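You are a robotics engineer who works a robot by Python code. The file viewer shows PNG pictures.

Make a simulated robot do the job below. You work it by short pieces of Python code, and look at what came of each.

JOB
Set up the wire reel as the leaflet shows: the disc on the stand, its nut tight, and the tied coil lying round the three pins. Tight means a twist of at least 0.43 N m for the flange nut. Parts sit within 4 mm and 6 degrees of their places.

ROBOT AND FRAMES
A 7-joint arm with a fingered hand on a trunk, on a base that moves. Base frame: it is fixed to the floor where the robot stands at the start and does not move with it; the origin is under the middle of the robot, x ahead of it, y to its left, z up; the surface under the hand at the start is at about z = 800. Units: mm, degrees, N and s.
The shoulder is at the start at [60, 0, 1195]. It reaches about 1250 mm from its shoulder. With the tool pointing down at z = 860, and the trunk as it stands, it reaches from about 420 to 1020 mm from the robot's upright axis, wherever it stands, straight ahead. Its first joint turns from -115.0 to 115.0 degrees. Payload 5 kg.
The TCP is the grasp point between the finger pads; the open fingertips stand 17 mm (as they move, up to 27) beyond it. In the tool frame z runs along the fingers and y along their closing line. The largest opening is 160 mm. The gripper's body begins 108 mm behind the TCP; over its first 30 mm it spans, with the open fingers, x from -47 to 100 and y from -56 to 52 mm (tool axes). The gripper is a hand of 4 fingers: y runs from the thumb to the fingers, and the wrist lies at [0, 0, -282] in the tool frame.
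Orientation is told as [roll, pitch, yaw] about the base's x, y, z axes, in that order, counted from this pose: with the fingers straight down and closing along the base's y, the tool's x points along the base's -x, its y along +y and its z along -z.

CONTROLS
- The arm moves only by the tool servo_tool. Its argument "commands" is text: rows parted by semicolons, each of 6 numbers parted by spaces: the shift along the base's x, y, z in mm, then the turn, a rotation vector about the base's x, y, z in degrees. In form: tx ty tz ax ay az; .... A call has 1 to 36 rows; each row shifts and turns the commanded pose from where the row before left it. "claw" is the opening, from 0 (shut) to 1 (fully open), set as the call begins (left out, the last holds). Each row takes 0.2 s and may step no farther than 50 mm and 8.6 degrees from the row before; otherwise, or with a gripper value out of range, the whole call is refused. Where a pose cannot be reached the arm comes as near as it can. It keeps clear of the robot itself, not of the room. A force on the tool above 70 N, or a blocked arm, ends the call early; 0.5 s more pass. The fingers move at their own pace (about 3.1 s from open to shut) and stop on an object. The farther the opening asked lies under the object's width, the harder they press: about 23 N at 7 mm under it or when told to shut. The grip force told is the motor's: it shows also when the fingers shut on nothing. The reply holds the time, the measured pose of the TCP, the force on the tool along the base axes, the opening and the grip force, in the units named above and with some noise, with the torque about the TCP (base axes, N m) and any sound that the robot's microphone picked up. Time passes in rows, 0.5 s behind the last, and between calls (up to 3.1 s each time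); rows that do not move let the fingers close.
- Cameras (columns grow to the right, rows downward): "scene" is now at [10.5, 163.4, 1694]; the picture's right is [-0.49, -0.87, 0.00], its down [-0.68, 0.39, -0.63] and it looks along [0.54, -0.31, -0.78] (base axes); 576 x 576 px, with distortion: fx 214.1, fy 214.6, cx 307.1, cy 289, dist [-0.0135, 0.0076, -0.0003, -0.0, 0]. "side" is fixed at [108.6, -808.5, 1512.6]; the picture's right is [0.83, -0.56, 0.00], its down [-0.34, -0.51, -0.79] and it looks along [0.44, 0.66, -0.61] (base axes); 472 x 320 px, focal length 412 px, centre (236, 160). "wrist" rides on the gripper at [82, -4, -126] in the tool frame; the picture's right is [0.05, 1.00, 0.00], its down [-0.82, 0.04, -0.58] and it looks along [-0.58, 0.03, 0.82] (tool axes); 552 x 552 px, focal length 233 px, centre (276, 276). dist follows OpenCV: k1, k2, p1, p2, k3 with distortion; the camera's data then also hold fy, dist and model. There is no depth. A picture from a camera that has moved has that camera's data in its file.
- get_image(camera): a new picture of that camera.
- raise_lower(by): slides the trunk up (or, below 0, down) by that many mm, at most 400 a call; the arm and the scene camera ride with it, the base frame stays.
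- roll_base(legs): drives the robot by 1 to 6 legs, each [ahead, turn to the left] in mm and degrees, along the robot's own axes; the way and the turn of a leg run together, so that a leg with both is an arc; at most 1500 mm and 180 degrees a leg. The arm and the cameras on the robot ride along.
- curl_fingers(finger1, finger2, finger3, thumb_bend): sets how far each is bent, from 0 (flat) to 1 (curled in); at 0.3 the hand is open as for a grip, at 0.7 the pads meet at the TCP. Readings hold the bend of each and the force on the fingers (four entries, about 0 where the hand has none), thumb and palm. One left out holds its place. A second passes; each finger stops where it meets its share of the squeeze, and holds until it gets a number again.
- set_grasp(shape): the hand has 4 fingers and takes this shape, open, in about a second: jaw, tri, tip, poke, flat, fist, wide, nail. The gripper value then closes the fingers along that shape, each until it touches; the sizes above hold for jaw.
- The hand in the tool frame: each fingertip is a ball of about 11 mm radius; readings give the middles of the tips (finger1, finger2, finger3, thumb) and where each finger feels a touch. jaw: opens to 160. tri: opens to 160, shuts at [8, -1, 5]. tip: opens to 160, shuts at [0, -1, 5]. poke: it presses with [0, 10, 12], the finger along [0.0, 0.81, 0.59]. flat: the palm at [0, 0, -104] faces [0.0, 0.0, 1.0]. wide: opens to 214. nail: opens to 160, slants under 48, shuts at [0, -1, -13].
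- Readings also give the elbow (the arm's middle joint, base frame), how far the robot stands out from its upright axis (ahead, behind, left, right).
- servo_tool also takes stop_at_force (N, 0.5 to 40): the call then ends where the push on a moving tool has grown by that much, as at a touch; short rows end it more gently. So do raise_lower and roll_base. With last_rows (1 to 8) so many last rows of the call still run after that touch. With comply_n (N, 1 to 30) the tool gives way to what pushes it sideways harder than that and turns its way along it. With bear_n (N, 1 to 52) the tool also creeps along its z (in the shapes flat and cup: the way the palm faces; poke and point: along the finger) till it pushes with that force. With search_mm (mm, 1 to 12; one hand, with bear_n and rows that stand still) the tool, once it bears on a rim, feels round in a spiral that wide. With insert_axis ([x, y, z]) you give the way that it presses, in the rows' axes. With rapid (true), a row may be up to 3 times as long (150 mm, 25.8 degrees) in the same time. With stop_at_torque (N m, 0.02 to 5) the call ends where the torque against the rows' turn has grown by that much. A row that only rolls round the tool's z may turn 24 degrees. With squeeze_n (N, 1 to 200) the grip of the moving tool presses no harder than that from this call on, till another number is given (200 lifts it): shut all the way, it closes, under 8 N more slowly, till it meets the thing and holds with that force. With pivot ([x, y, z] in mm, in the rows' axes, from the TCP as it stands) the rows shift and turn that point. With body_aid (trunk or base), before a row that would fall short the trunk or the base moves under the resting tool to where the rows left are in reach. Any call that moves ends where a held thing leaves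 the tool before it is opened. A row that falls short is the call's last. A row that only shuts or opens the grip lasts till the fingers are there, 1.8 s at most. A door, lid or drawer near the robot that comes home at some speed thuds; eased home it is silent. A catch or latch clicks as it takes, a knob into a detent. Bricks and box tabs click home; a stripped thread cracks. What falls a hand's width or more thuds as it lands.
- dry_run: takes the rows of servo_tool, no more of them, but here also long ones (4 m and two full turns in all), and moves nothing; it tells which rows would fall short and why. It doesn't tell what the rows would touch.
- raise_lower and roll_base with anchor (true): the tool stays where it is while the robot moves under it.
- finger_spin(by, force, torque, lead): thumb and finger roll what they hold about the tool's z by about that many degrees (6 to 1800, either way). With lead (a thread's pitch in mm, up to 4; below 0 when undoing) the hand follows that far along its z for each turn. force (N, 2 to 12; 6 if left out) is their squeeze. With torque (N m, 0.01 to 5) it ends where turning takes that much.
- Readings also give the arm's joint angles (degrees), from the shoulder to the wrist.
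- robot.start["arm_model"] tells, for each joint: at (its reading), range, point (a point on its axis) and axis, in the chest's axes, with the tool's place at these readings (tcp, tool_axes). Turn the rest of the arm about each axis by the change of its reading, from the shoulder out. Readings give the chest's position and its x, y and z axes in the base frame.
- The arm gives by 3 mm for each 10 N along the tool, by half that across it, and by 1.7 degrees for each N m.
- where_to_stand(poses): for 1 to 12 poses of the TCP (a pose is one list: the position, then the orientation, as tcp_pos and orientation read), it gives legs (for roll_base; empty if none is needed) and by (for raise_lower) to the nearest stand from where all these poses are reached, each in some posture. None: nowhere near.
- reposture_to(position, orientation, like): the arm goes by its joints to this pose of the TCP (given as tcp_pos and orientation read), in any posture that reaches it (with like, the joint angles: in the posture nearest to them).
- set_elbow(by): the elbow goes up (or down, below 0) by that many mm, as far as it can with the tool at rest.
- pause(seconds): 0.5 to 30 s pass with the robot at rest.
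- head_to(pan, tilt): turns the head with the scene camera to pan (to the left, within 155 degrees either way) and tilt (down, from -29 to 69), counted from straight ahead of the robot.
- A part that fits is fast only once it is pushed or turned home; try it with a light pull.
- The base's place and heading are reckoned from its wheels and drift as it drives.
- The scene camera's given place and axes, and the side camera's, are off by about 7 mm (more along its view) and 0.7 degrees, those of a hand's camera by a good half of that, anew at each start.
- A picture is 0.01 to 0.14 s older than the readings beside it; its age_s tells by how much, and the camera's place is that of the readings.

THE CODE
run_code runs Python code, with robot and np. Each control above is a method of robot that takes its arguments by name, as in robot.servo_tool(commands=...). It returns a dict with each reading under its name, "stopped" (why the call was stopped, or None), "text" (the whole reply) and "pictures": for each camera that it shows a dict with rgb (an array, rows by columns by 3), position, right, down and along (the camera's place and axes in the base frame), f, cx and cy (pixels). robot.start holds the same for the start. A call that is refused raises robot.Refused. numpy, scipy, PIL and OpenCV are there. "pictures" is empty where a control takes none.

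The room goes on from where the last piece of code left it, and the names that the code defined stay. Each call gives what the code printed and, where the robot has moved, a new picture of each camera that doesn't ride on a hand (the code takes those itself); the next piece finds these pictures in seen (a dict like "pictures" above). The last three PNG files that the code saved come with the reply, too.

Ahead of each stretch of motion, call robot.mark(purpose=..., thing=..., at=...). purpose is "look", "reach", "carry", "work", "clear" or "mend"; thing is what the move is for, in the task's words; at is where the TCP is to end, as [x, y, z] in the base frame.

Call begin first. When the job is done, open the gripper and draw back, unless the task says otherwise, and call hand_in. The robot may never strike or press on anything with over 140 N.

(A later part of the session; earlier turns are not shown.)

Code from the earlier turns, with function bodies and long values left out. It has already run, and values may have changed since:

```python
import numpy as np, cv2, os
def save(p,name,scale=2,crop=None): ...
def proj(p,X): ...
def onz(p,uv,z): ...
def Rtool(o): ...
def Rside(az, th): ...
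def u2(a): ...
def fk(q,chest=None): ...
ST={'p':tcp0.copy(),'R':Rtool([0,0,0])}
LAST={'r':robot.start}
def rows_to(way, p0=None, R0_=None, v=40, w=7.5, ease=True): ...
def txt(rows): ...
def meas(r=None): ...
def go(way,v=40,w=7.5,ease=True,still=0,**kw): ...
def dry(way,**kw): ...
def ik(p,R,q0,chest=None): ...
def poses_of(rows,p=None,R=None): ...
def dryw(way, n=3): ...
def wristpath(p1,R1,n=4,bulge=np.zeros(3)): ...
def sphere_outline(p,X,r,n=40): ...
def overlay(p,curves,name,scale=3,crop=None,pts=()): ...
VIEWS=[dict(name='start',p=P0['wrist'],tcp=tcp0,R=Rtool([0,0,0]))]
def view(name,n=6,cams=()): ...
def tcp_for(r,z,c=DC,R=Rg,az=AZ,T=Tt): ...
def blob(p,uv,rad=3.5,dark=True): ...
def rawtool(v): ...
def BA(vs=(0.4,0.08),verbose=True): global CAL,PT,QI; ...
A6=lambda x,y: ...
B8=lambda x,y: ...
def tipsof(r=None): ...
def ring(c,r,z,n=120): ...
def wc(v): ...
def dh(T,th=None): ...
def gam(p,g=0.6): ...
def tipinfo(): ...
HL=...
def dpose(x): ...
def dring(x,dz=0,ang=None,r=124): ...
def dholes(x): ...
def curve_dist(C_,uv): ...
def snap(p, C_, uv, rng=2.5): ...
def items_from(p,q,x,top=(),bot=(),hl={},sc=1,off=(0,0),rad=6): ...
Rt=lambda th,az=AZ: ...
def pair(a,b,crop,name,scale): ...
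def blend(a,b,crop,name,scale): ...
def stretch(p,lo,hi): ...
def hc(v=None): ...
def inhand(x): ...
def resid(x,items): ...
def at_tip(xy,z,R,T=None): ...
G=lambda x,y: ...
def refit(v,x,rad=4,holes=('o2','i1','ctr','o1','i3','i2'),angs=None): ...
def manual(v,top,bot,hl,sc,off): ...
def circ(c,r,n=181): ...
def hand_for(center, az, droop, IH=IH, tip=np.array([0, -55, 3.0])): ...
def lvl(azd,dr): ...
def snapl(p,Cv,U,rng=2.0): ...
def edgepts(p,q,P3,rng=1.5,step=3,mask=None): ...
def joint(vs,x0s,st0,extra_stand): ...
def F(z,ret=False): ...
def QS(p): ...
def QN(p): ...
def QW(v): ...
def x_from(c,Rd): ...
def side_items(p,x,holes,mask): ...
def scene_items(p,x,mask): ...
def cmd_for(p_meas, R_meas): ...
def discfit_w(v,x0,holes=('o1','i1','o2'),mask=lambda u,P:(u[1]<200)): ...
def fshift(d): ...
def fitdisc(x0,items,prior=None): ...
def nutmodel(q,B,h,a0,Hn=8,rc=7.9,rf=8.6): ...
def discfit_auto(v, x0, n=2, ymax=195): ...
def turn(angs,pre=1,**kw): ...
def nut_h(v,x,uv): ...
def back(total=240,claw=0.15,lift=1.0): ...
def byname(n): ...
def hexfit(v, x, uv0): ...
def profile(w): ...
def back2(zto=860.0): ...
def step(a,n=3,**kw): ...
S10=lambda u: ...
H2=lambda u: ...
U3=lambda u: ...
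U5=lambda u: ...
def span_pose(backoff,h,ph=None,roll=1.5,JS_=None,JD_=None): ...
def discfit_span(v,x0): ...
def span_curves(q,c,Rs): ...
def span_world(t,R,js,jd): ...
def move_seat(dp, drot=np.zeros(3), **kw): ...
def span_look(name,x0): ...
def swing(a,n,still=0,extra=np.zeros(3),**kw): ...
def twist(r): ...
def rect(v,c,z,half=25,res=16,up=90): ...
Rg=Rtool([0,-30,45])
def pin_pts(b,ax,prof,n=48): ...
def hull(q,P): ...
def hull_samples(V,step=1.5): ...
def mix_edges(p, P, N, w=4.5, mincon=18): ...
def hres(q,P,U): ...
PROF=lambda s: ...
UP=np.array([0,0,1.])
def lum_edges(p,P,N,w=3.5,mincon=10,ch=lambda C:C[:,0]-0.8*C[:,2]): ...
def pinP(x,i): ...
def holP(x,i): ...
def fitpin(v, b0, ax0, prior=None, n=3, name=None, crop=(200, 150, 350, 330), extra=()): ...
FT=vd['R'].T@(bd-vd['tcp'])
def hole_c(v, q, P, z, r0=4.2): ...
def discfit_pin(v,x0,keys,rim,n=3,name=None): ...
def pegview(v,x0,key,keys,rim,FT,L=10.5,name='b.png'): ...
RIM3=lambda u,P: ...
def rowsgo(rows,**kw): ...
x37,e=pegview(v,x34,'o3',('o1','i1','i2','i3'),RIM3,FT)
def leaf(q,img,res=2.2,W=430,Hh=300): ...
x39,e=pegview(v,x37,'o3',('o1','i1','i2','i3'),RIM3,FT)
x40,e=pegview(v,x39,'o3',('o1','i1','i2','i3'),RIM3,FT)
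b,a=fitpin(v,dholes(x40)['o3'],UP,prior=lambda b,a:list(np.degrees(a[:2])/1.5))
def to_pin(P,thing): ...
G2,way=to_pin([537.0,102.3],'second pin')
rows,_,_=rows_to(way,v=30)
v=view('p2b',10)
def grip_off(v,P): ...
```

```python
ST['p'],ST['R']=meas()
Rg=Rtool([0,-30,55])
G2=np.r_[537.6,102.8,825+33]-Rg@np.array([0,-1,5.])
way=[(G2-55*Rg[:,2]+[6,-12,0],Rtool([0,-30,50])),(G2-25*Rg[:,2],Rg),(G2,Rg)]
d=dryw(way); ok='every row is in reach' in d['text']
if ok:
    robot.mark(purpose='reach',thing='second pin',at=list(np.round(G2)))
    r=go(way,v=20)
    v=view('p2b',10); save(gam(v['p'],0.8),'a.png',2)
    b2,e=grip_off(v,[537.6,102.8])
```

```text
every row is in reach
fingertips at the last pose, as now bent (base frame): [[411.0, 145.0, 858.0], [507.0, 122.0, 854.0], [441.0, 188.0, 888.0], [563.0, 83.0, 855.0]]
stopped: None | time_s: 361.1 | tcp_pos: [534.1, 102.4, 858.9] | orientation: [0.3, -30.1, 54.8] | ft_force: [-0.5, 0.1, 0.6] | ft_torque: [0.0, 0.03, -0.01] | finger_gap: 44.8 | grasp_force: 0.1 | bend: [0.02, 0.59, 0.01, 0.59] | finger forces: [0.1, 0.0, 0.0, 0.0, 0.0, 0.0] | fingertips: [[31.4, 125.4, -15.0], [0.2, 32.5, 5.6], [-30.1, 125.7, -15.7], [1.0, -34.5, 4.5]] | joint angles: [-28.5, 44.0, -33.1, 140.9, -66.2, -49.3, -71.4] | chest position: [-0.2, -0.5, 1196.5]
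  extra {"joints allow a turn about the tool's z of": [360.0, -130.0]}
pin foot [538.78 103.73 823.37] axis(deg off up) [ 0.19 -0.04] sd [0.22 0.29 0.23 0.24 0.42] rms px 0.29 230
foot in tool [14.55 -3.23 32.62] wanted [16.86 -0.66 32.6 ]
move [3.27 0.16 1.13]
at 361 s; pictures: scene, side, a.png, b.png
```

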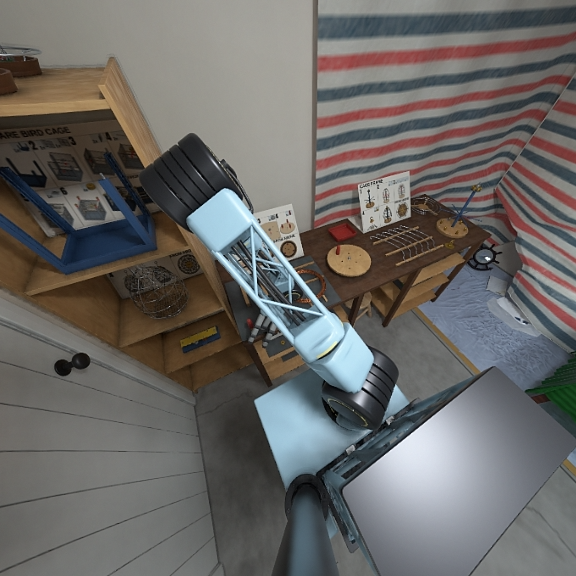

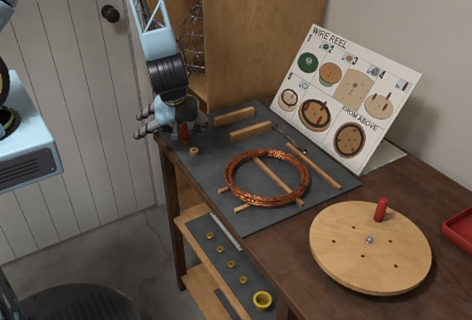

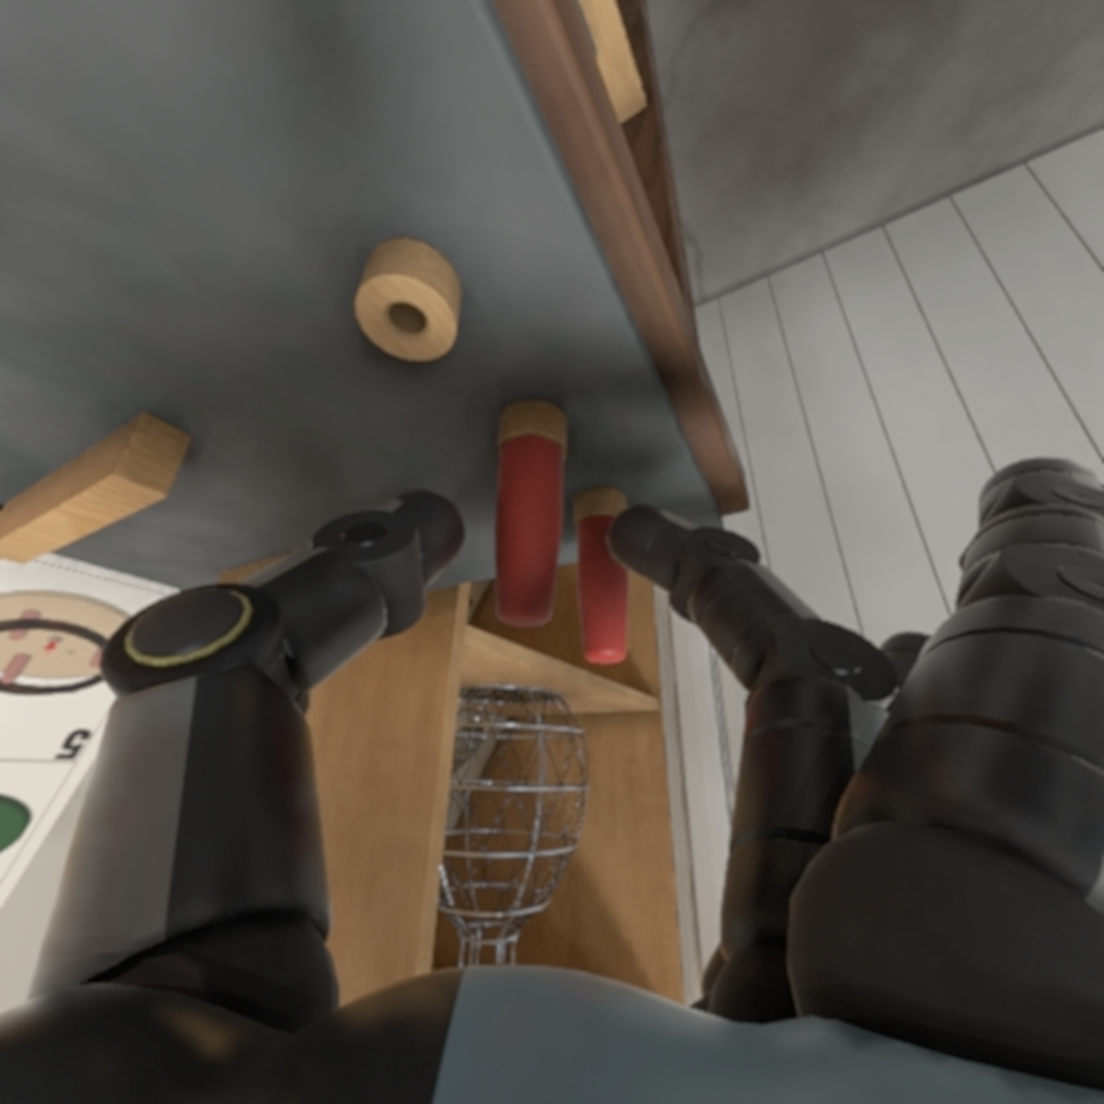

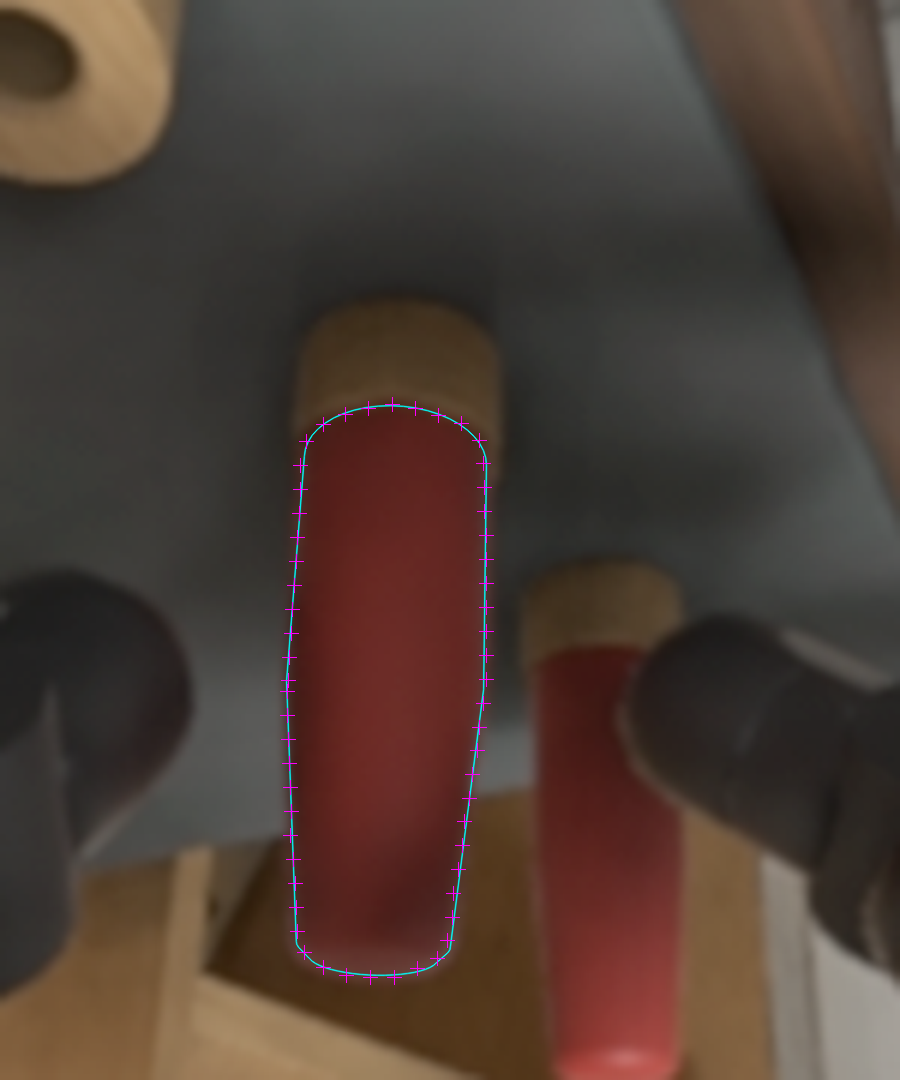

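```python
r=go([(ST['p']+[2.8,0.0,1.2],None)],still=7,claw=0.0,squeeze_n=18)
v=view('p2c',10); b,e=grip_off(v,b2[:2])
if abs(r['grasp_force']-18)<3 and np.linalg.norm(r['mean force'])<4:
    robot.mark(purpose='carry',thing='second pin',at=[666,-553,907])
    r=go([(ST['p']+[0,0,30],None)],v=5,ease=False,stop_at_force=8)
    v=view('p2d',14); save(gam(v['p'],0.8),'a.png',2)
    bd,ad=fitpin(v,v['tcp']+v['R']@FT,UP,prior=lambda b,a:list(np.degrees(a[:2])/0.7),name='b.png')
    FT2=v['R'].T@(bd-v['tcp']); print(FT2,FT)
```

```text
stopped: None | time_s: 363.2 | tcp_pos: [536.6, 100.7, 862.2] | orientation: [0.3, -30.1, 54.8] | ft_force: [-0.7, 0.7, 0.0] | ft_torque: [0.02, 0.05, 0.0] | finger_gap: 17.9 | grasp_force: 17.9 | bend: [0.13, 0.66, 0.13, 0.66] | finger forces: [0.1, 15.5, 0.0, 0.1, 15.7, 0.0] | fingertips: [[30.3, 112.5, -5.3], [-1.0, 17.4, 5.7], [-30.3, 112.2, -5.1], [0.1, -19.9, 4.0]] | joint angles: [-28.4, 43.8, -33.1, 140.6, -66.6, -49.1, -70.9] | chest position: [-0.2, -0.5, 1196.5]
  extra {'mean force': [0.05, -0.09, 0.03], 'touch': [None, [0.4, 10.8, 5.6], None, [0.9, -10.3, 5.4]], "joints allow a turn about the tool's z of": [360.0, -130.0]}
pin foot [537.46 101.45 825.78] axis(deg off up) [-0.1   1.16] sd [0.24 0.33 0.31 0.27 0.81] rms px 0.41 158
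foot in tool [17.3  -0.43 32.06] wanted [16.86 -0.66 32.6 ]
move [-0.56 -0.41  0.24]
stopped: None | time_s: 364.8 | tcp_pos: [536.2, 101.5, 890.0] | orientation: [0.3, -30.1, 54.8] | ft_force: [-0.4, 0.5, 0.0] | ft_torque: [-0.02, 0.03, 0.02] | finger_gap: 17.9 | grasp_force: 18.7 | bend: [0.24, 0.66, 0.24, 0.66] | finger forces: [0.0, 15.5, 0.0, 0.0, 15.7, 0.0] | fingertips: [[29.3, 98.2, 3.9], [-1.0, 17.4, 5.7], [-29.6, 97.9, 3.6], [0.1, -19.9, 4.0]] | joint angles: [-29.0, 39.3, -34.1, 141.4, -70.7, -46.6, -67.5] | chest position: [-0.3, -0.6, 1196.5]
  extra {'touch': [None, [0.8, 10.8, 6.3], None, [0.9, -9.8, 5.0]], "joints allow a turn about the tool's z of": [360.0, -110.0]}
pin foot [537.16 102.46 853.46] axis(deg off up) [0.37 1.76] sd [0.22 0.31 0.35 0.49 1.49] rms px 0.47 160
[17.17 -0.4  32.28] [16.86 -0.66 32.6 ]
at 365 s; pictures: scene, side, a.png, b.png
```

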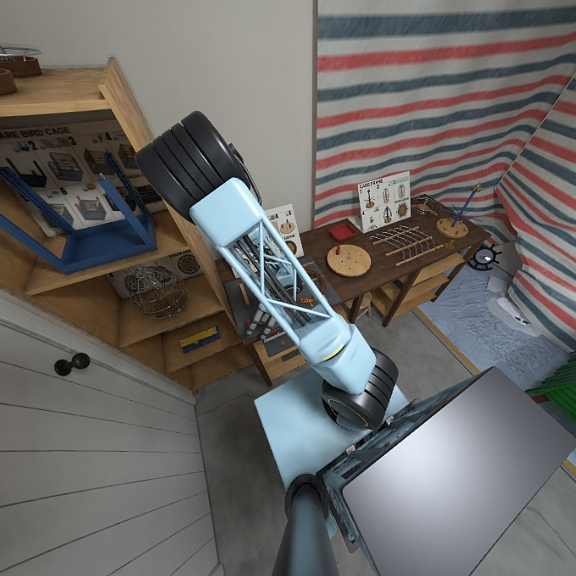

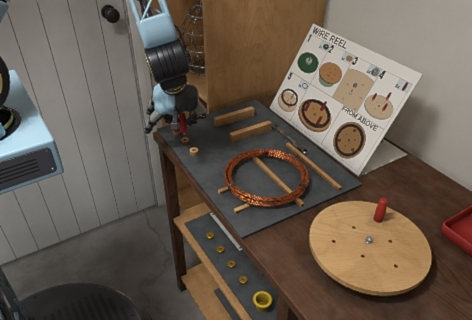

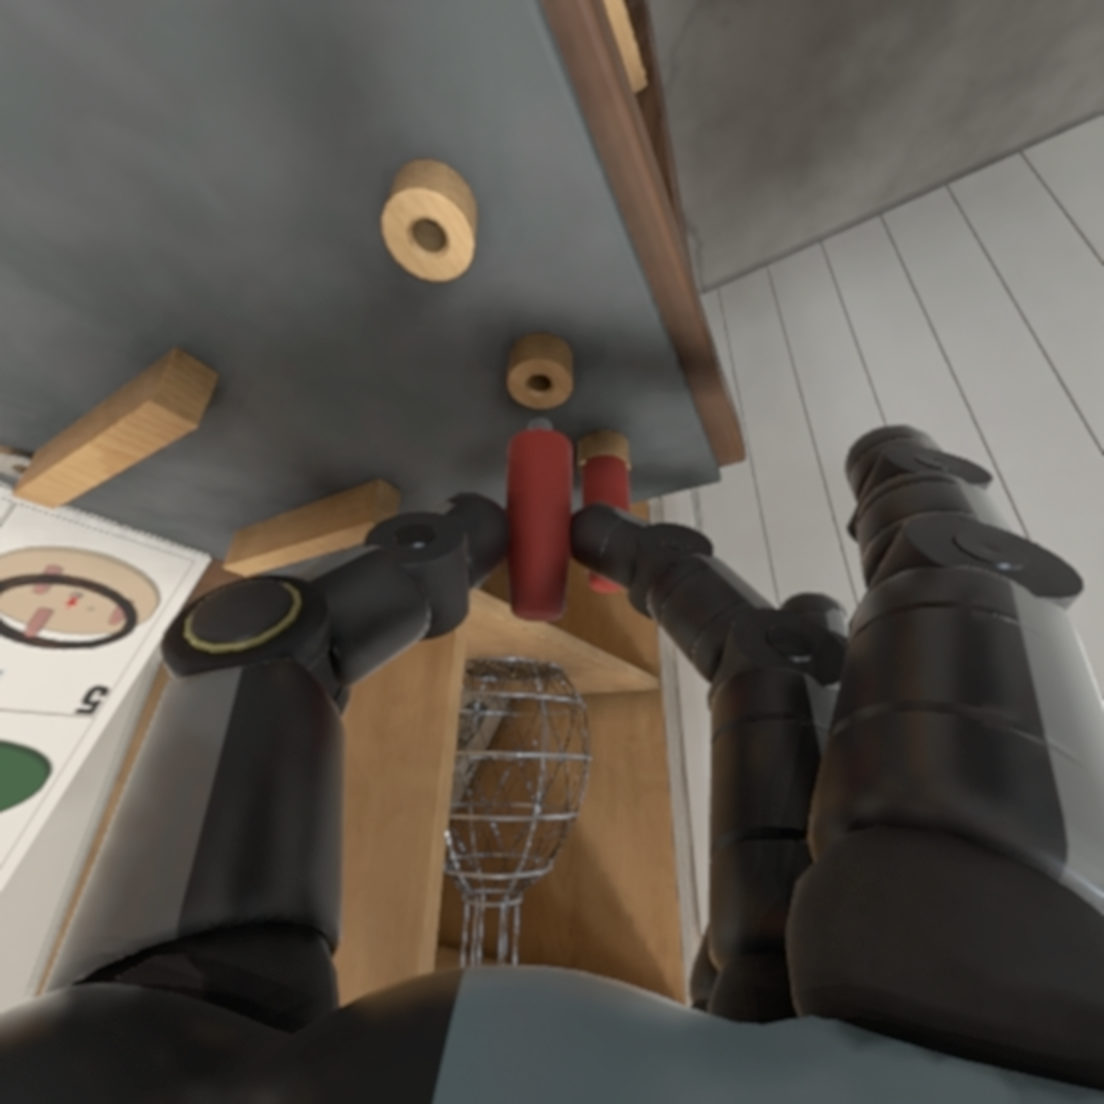

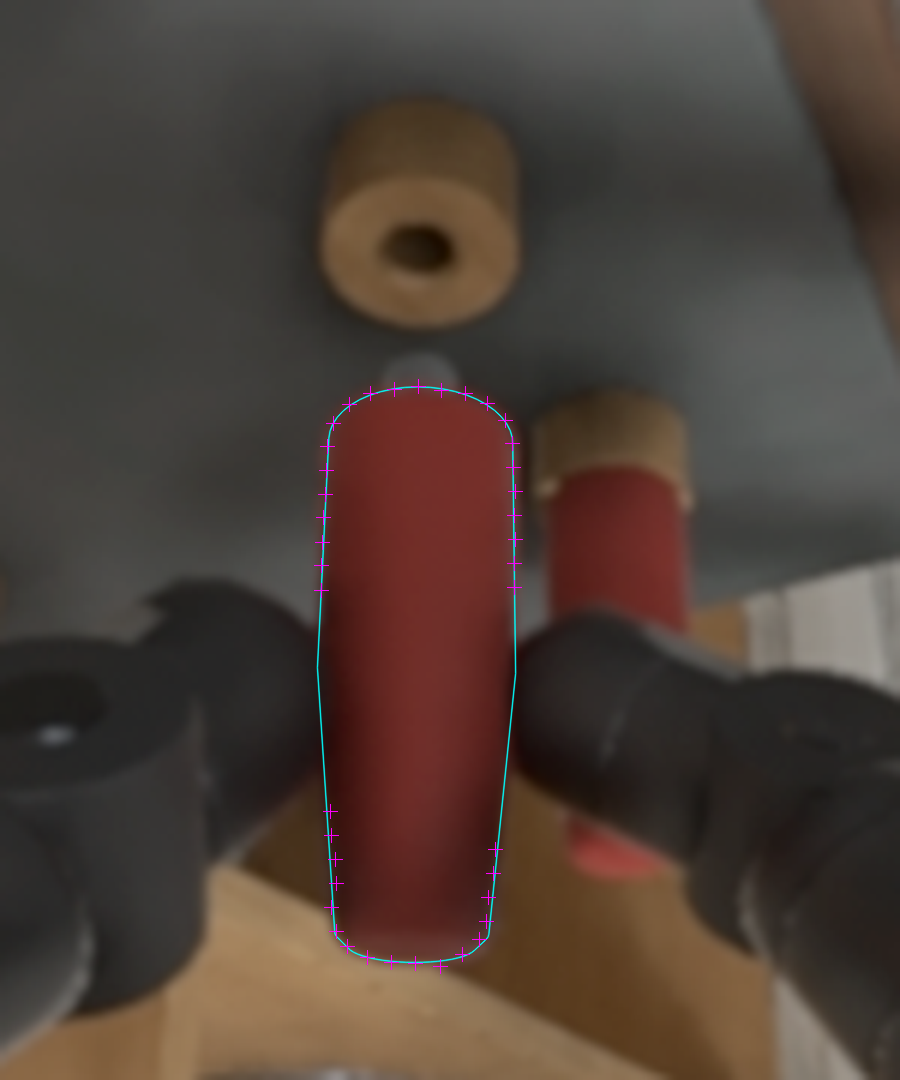

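```python
H=dholes(np.r_[671,-477.2,843,0,0,28.4]); Rd=Rtool([0,-30,0])
end=H['o1']+[0,0,22]-Rd@FT2; off=ST['p']-meas()[0]; print(end,off)
way=[(np.array([562,62,912.]),Rtool([0,-30,54])),(np.array([615,-180,935.]),Rtool([0,-30,32])),(np.array([657,-490,930.]),Rtool([0,-30,5])),(end+[0,0,14],Rd),(end+[0,0,2],Rd)]
d=dryw(way); ok='every row is in reach' in d['text']
if ok:
    robot.mark(purpose='carry',thing='second pin',at=list(np.round(end)))
    r=go(way,v=36)
    v=view('p2e',14); save(gam(v['p'],0.8),'a.png',2)
    q=QW(v); print({k:np.round(proj(q,h)) for k,h in H.items()})
```

```text
[ 665.15 -551.66  901.54] [ 1.95 -0.17  3.53]
every row is in reach
fingertips at the last pose, as now bent (base frame): [[639.0, -454.0, 882.0], [666.0, -534.0, 895.0], [690.0, -454.0, 913.0], [665.0, -572.0, 897.0]]
stopped: None | time_s: 369.5 | tcp_pos: [665.1, -550.8, 900.2] | orientation: [0.5, -30.2, -0.4] | ft_force: [-0.4, 0.7, -0.3] | ft_torque: [0.01, -0.06, 0.0] | finger_gap: 17.8 | grasp_force: 18.3 | bend: [0.24, 0.66, 0.24, 0.66] | finger forces: [0.0, 15.6, 0.0, 0.0, 15.6, 0.0] | fingertips: [[29.3, 98.2, 3.9], [-1.0, 17.4, 5.7], [-29.6, 97.9, 3.6], [0.5, -20.1, 2.6]] | joint angles: [19.0, 61.3, -47.3, 93.2, -88.0, -57.0, -20.1] | chest position: [-0.3, -0.1, 1196.1]
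  extra {'touch': [None, [0.1, 11.2, 6.2], None, [0.9, -10.1, 5.1]], "joints allow a turn about the tool's z of": [190.0, -150.0]}
{'ctr': array([369., 209.]), 'o3': array([374., 255.]), 'o2': array([498., 130.]), 'o1': array([269., 201.]), 'i3': array([426., 214.]), 'i1': array([363., 160.]), 'i2': array([324., 237.])}
at 369 s; pictures: scene, side, a.png
```

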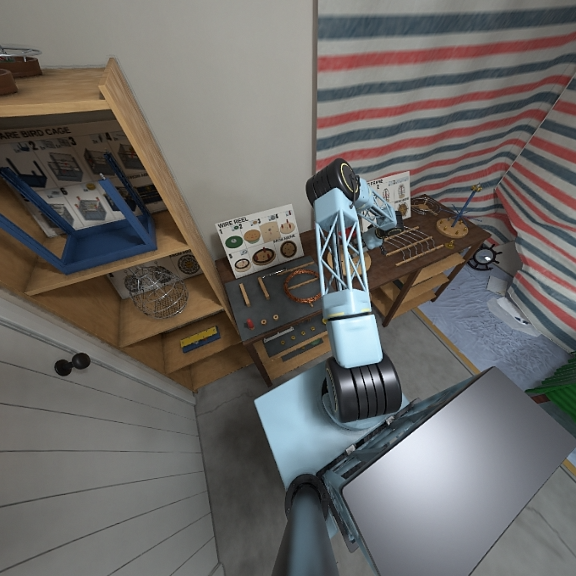

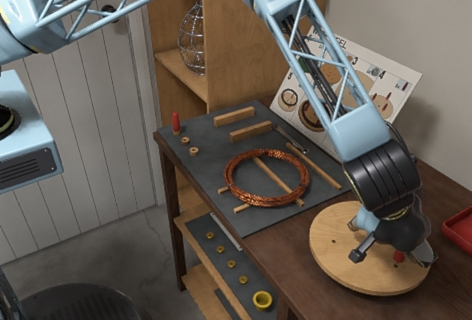

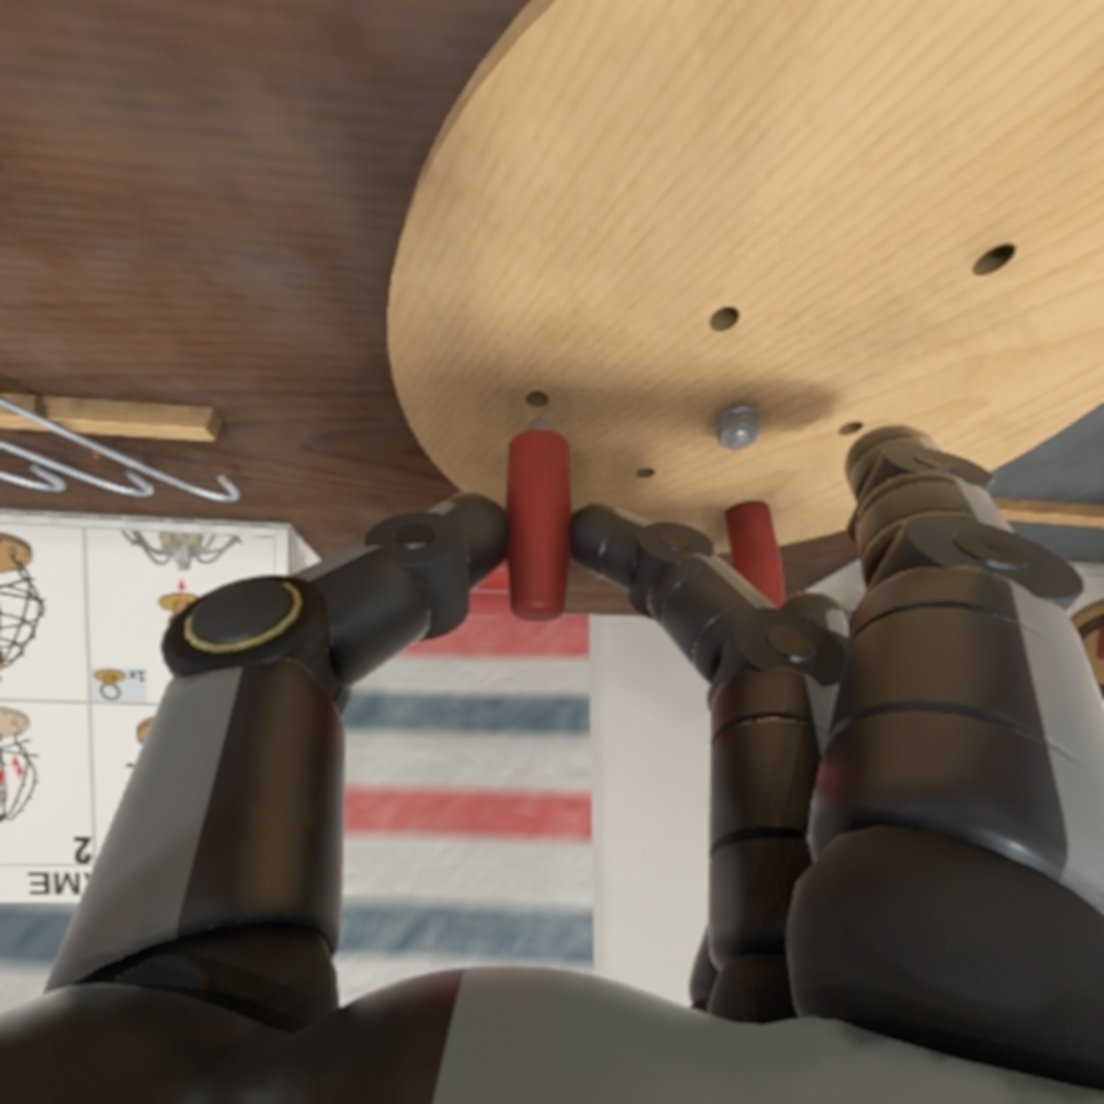

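```python
RIM1=lambda u,P:(u[0]<235 and 110<u[1]<240) or (u[0]>505 and 190<u[1]<232)
v=VIEWS[-1]
x41,e=pegview(v,np.r_[671,-477.2,843,0,0,28.4],'o1',('o1','o2','i1','i2','i3'),RIM1,FT2)
_=discfit_pin(v,x41,('o1','o2','i1','i2','i3'),RIM1,n=1,name='a.png')
q=QW(v); DH1=onz(q,_[1]['o1'],dholes(_[0])['o1'][2])-dholes(_[0])['o1']; print(DH1, ST['p']-v['tcp'])
```

```text
disc [ 670.5  -478.38  843.82    0.52   -0.59   27.97] rms 11.55 sd [0.24 0.13 0.2  0.11 0.43 0.16]
disc [ 670.51 -478.38  843.81    0.52   -0.6    27.96] rms 11.53 sd [0.24 0.12 0.2  0.11 0.43 0.17]
hole radii [np.float64(3.98), np.float64(3.99), np.float64(3.99), np.float64(3.77)]
hole [ 665.31 -552.44  843.08] model [ 665.37 -553.2   843.08] hole - foot [ -1.19  -1.51 -20.59] fwd -1.18 left -1.52 peg tip above 10.09
disc [ 670.51 -478.38  843.81    0.52   -0.6    27.96] rms 11.53 sd [0.23 0.12 0.19 0.1  0.41 0.16]
hole radii [np.float64(3.98), np.float64(3.99), np.float64(4.0), np.float64(3.77)]
[-0.06  0.76  0.  ] [ 0.05 -0.86  3.34]
at 369 s; pictures: b.png, c.png, a.png
```

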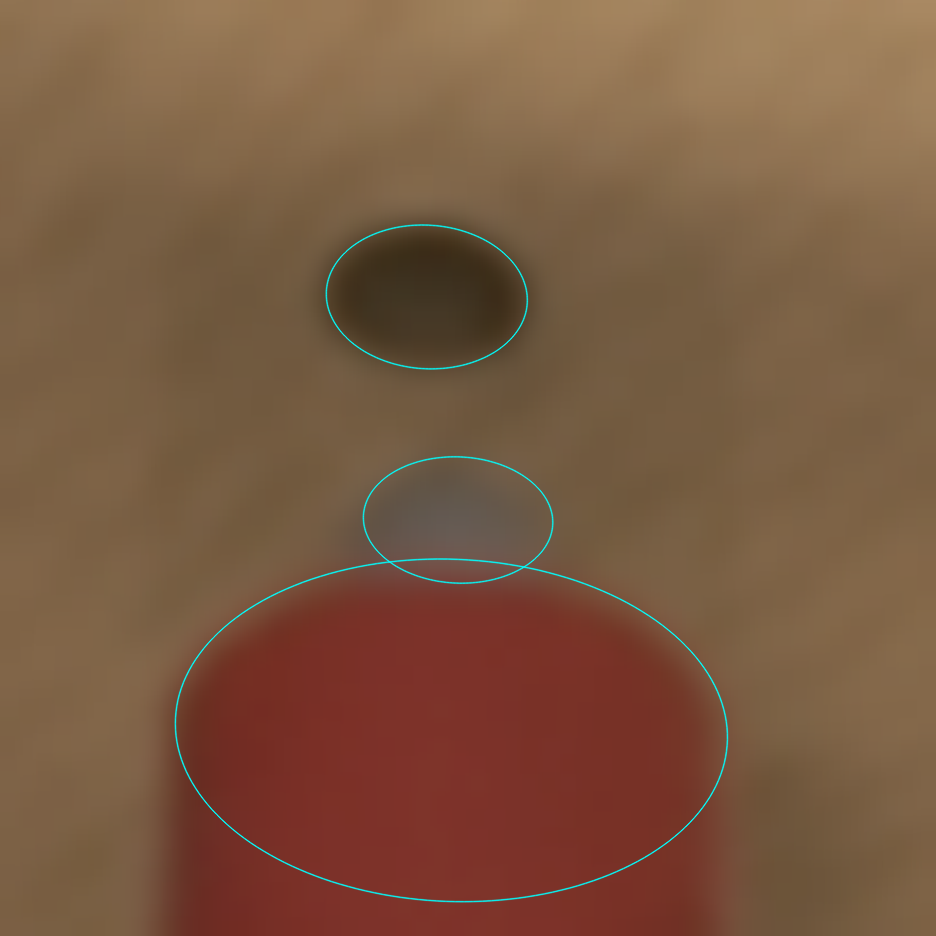

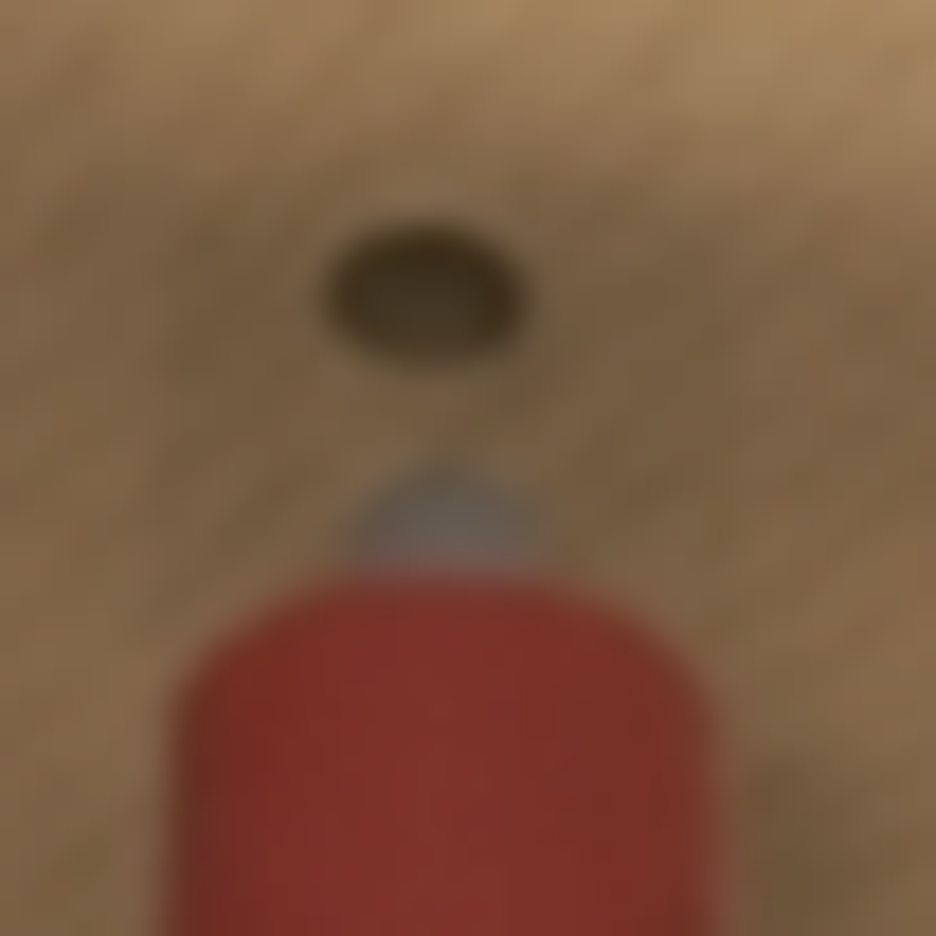

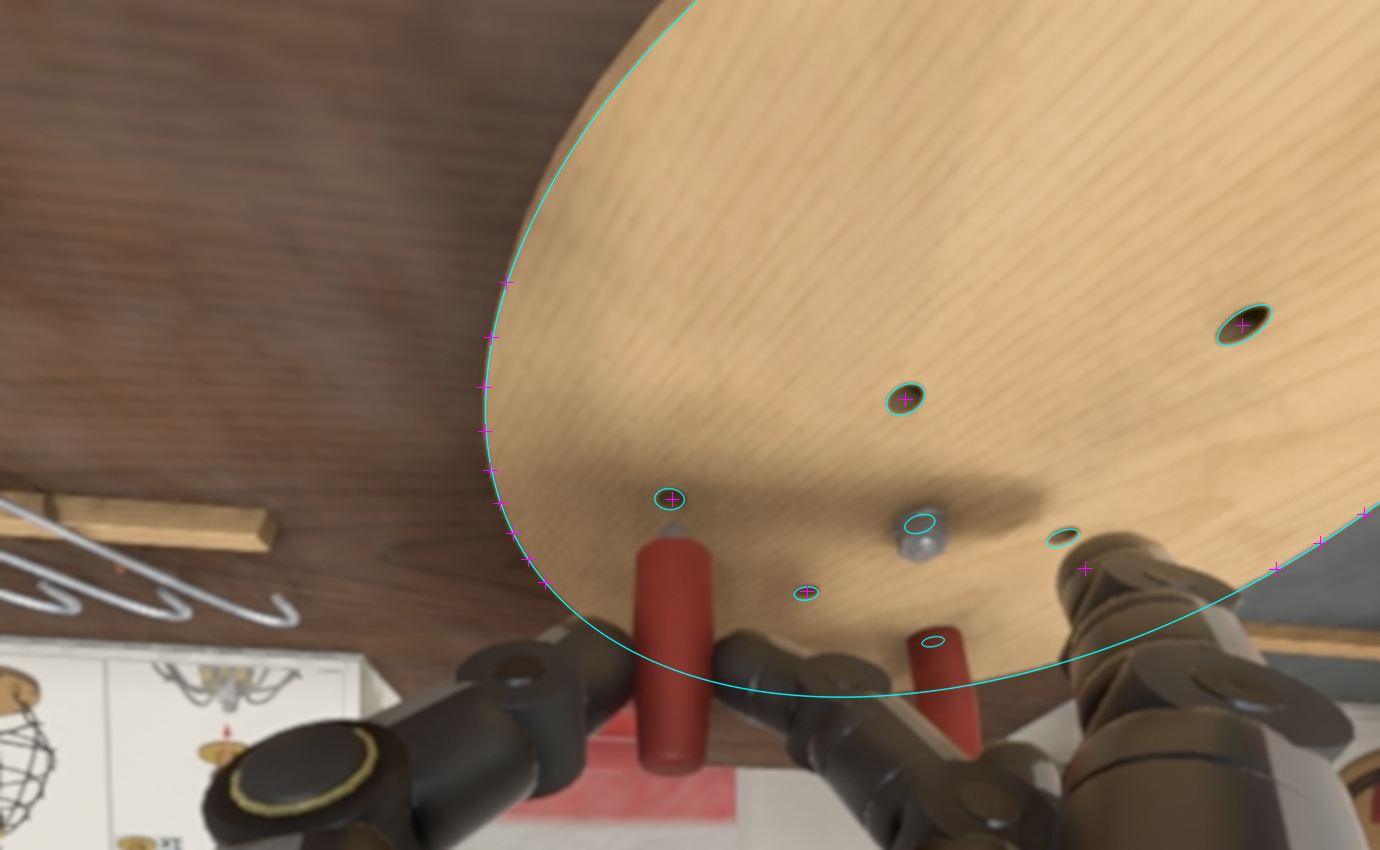

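```python
FT2=np.array([17.1,-0.62,32.4]); HL0=dict(HL)
for k in('o1','o2','o3'): HL[k]=HL0[k]*74.3/np.linalg.norm(HL0[k])
robot.mark(purpose='work',thing='second pin into its hole',at=[664,-552,879])
r=rowsgo([[-0.6,-0.7,-2.2],[-0.5,-0.5,-2.4],[0,0,-2.0]])
v=view('p2f',14); x42,e=pegview(v,x41,'o1',('o2','i1','i2'),RIM1,FT2,L=11.3); print(ST['p']-v['tcp'])
```

```text
stopped: None | time_s: 370.4 | tcp_pos: [661.5, -552.7, 893.7] | orientation: [0.5, -30.2, -0.4] | ft_force: [-0.8, -0.4, -1.0] | ft_torque: [-0.01, -0.01, 0.04] | finger_gap: 17.8 | grasp_force: 17.6 | bend: [0.24, 0.66, 0.24, 0.66] | finger forces: [0.1, 15.5, 0.1, 0.0, 15.7, 0.0] | fingertips: [[29.3, 98.2, 3.9], [-1.0, 17.4, 5.7], [-29.6, 97.9, 3.6], [0.5, -20.1, 2.6]] | joint angles: [19.4, 61.8, -47.0, 93.2, -87.4, -56.9, -20.8] | chest position: [-0.1, -0.1, 1196.0]
  extra {'touch': [None, [0.5, 11.1, 6.9], None, [0.9, -10.1, 4.9]], "joints allow a turn about the tool's z of": [190.0, -150.0]}
disc [ 668.62 -478.04  843.7     0.44    0.02   28.4 ] rms 0.23 sd [0.11 0.1  0.16 0.13 0.22 0.16]
disc [ 668.64 -478.02  843.68    0.4     0.01   28.39] rms 0.22 sd [0.11 0.1  0.17 0.16 0.22 0.15]
hole radii [np.float64(3.97), np.float64(3.98), np.float64(3.78)]
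hole [ 664.09 -552.18  843.16] model [ 664.09 -552.18  843.16] hole - foot [  1.07   0.87 -13.94] fwd 1.07 left 0.88 peg tip above 2.64
[ 2.55 -0.16  3.24]
at 370 s; pictures: scene, side, b.png, c.png
```

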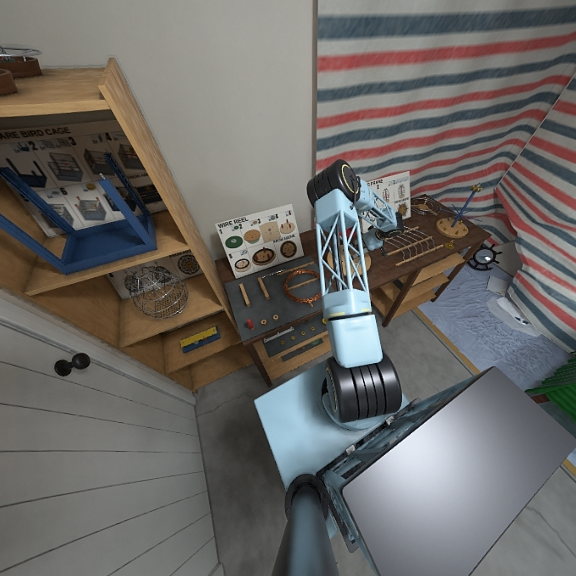

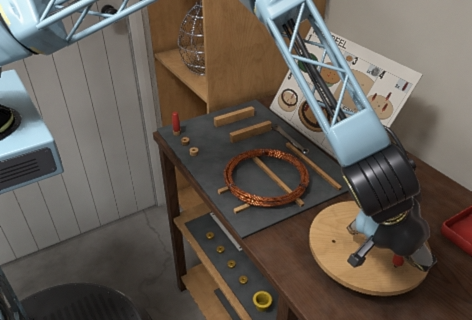

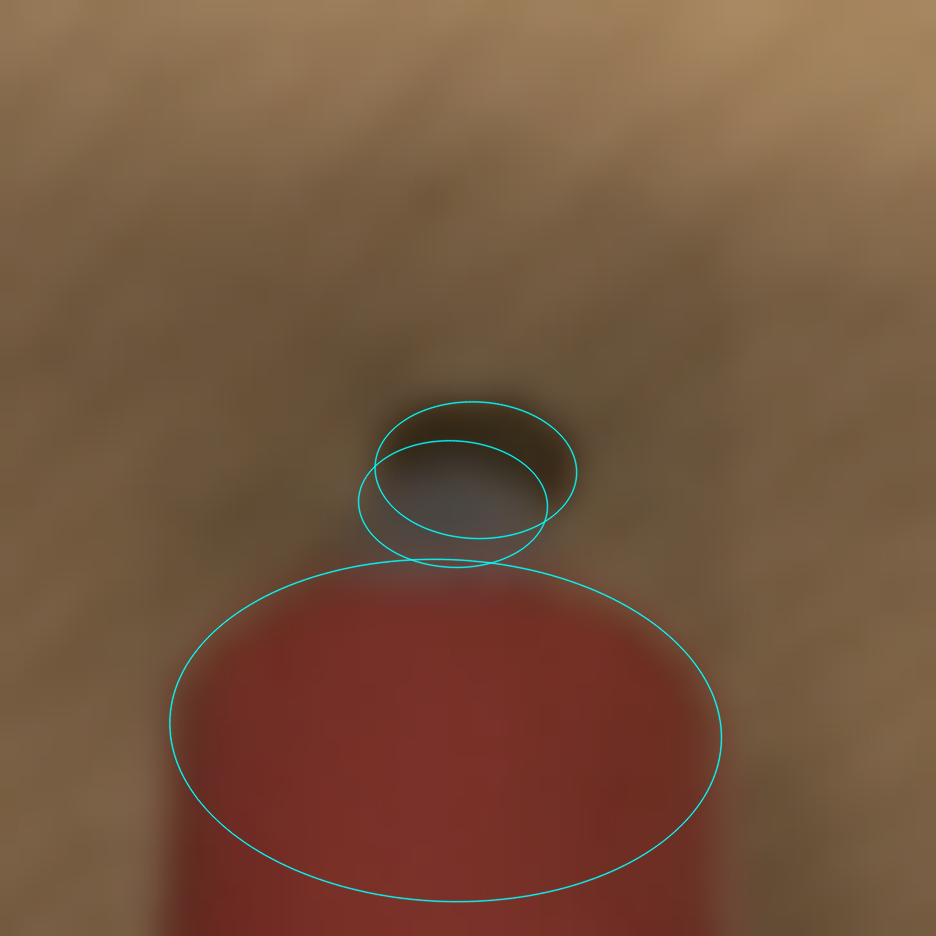

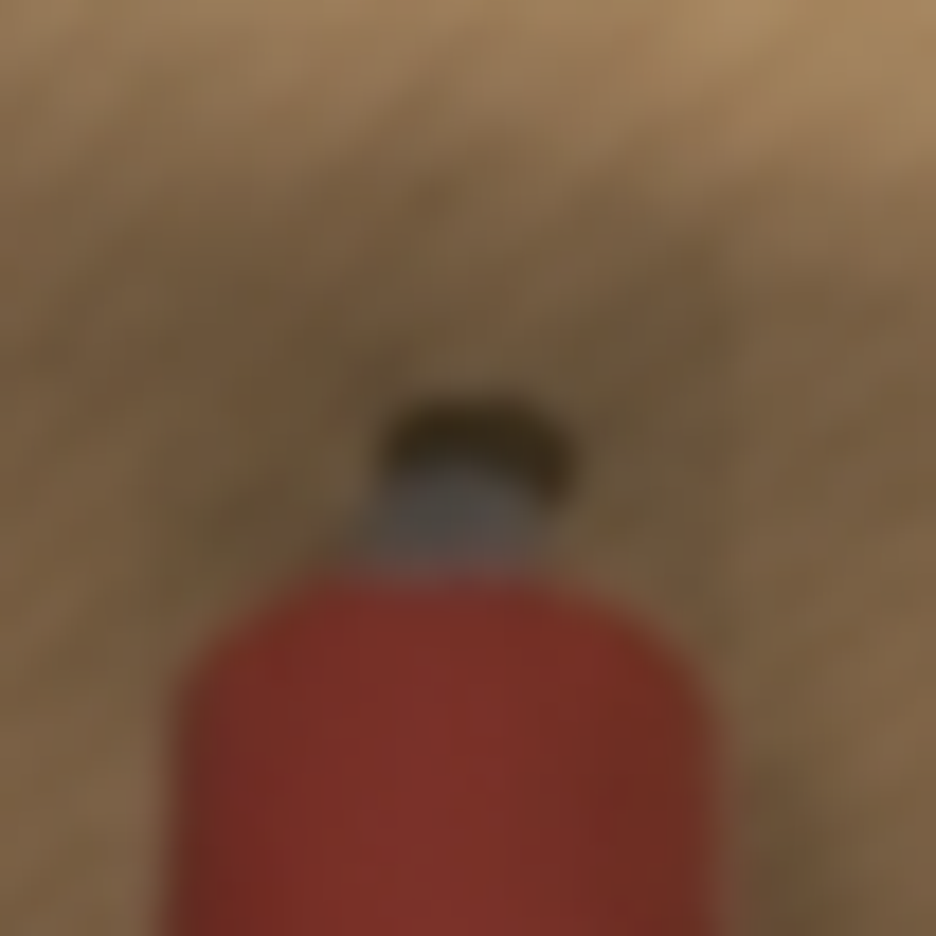

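```python
r=rowsgo([[0.5,0.6,-0.5],[0.4,0.5,-0.7],[0,0,-0.9],[0,0,-1],[0,0,-1],[0,0,-1.2]]+[[0,0,-1.5]]*9,stop_at_force=3.5)
v=view('p2g',14); x43,e=pegview(v,x42,'o1',('o2','i1','i2'),RIM1,FT2,L=11.3); print(ST['p']-v['tcp']); save(gam(v['p'],0.8),'a.png',2)
```

```text
stopped: stopped in row 15: the force on the tool changed by as much as was asked; the commanded pose now lies on the row's line, as far along as the tool got | time_s: 373.9 | tcp_pos: [662.3, -552.0, 878.7] | orientation: [0.5, -30.3, -0.4] | ft_force: [-0.2, -0.4, 2.9] | ft_torque: [0.03, 0.0, -0.04] | finger_gap: 18.0 | grasp_force: 17.4 | bend: [0.24, 0.66, 0.24, 0.66] | finger forces: [0.0, 17.0, 0.0, 0.0, 16.9, 0.0] | fingertips: [[29.3, 98.2, 3.9], [0.5, 18.2, 5.6], [-29.6, 97.9, 3.6], [-0.4, -19.7, 4.6]] | joint angles: [19.4, 63.4, -46.9, 92.8, -85.8, -57.0, -21.7] | chest position: [0.5, 0.3, 1198.2]
  extra {'touch': [None, [-0.5, 11.3, 6.2], None, [-0.8, -10.1, 4.1]], "joints allow a turn about the tool's z of": [190.0, -150.0], 'stopped in row 15': "the force on the tool changed by as much as was asked; the commanded pose now lies on the row's line, as far along as the tool got"}
disc [ 665.63 -480.11  858.91    7.17  -16.96   27.71] rms 6.89 sd [0.27 0.35 0.24 0.62 0.64 0.37]
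disc [ 664.5  -480.64  861.98    7.76  -20.48   27.49] rms 4.67 sd [0.19 0.24 0.21 0.4  0.38 0.22]
hole radii [np.float64(4.06), np.float64(3.98)]
hole [ 660.92 -553.91  850.2 ] model [ 660.92 -553.91  850.2 ] hole - foot [-2.96 -1.56  8.11] fwd -2.95 left -1.58 peg tip above -19.41
[0. 0. 0.]
at 374 s; pictures: scene, side, b.png, c.png, a.png
```

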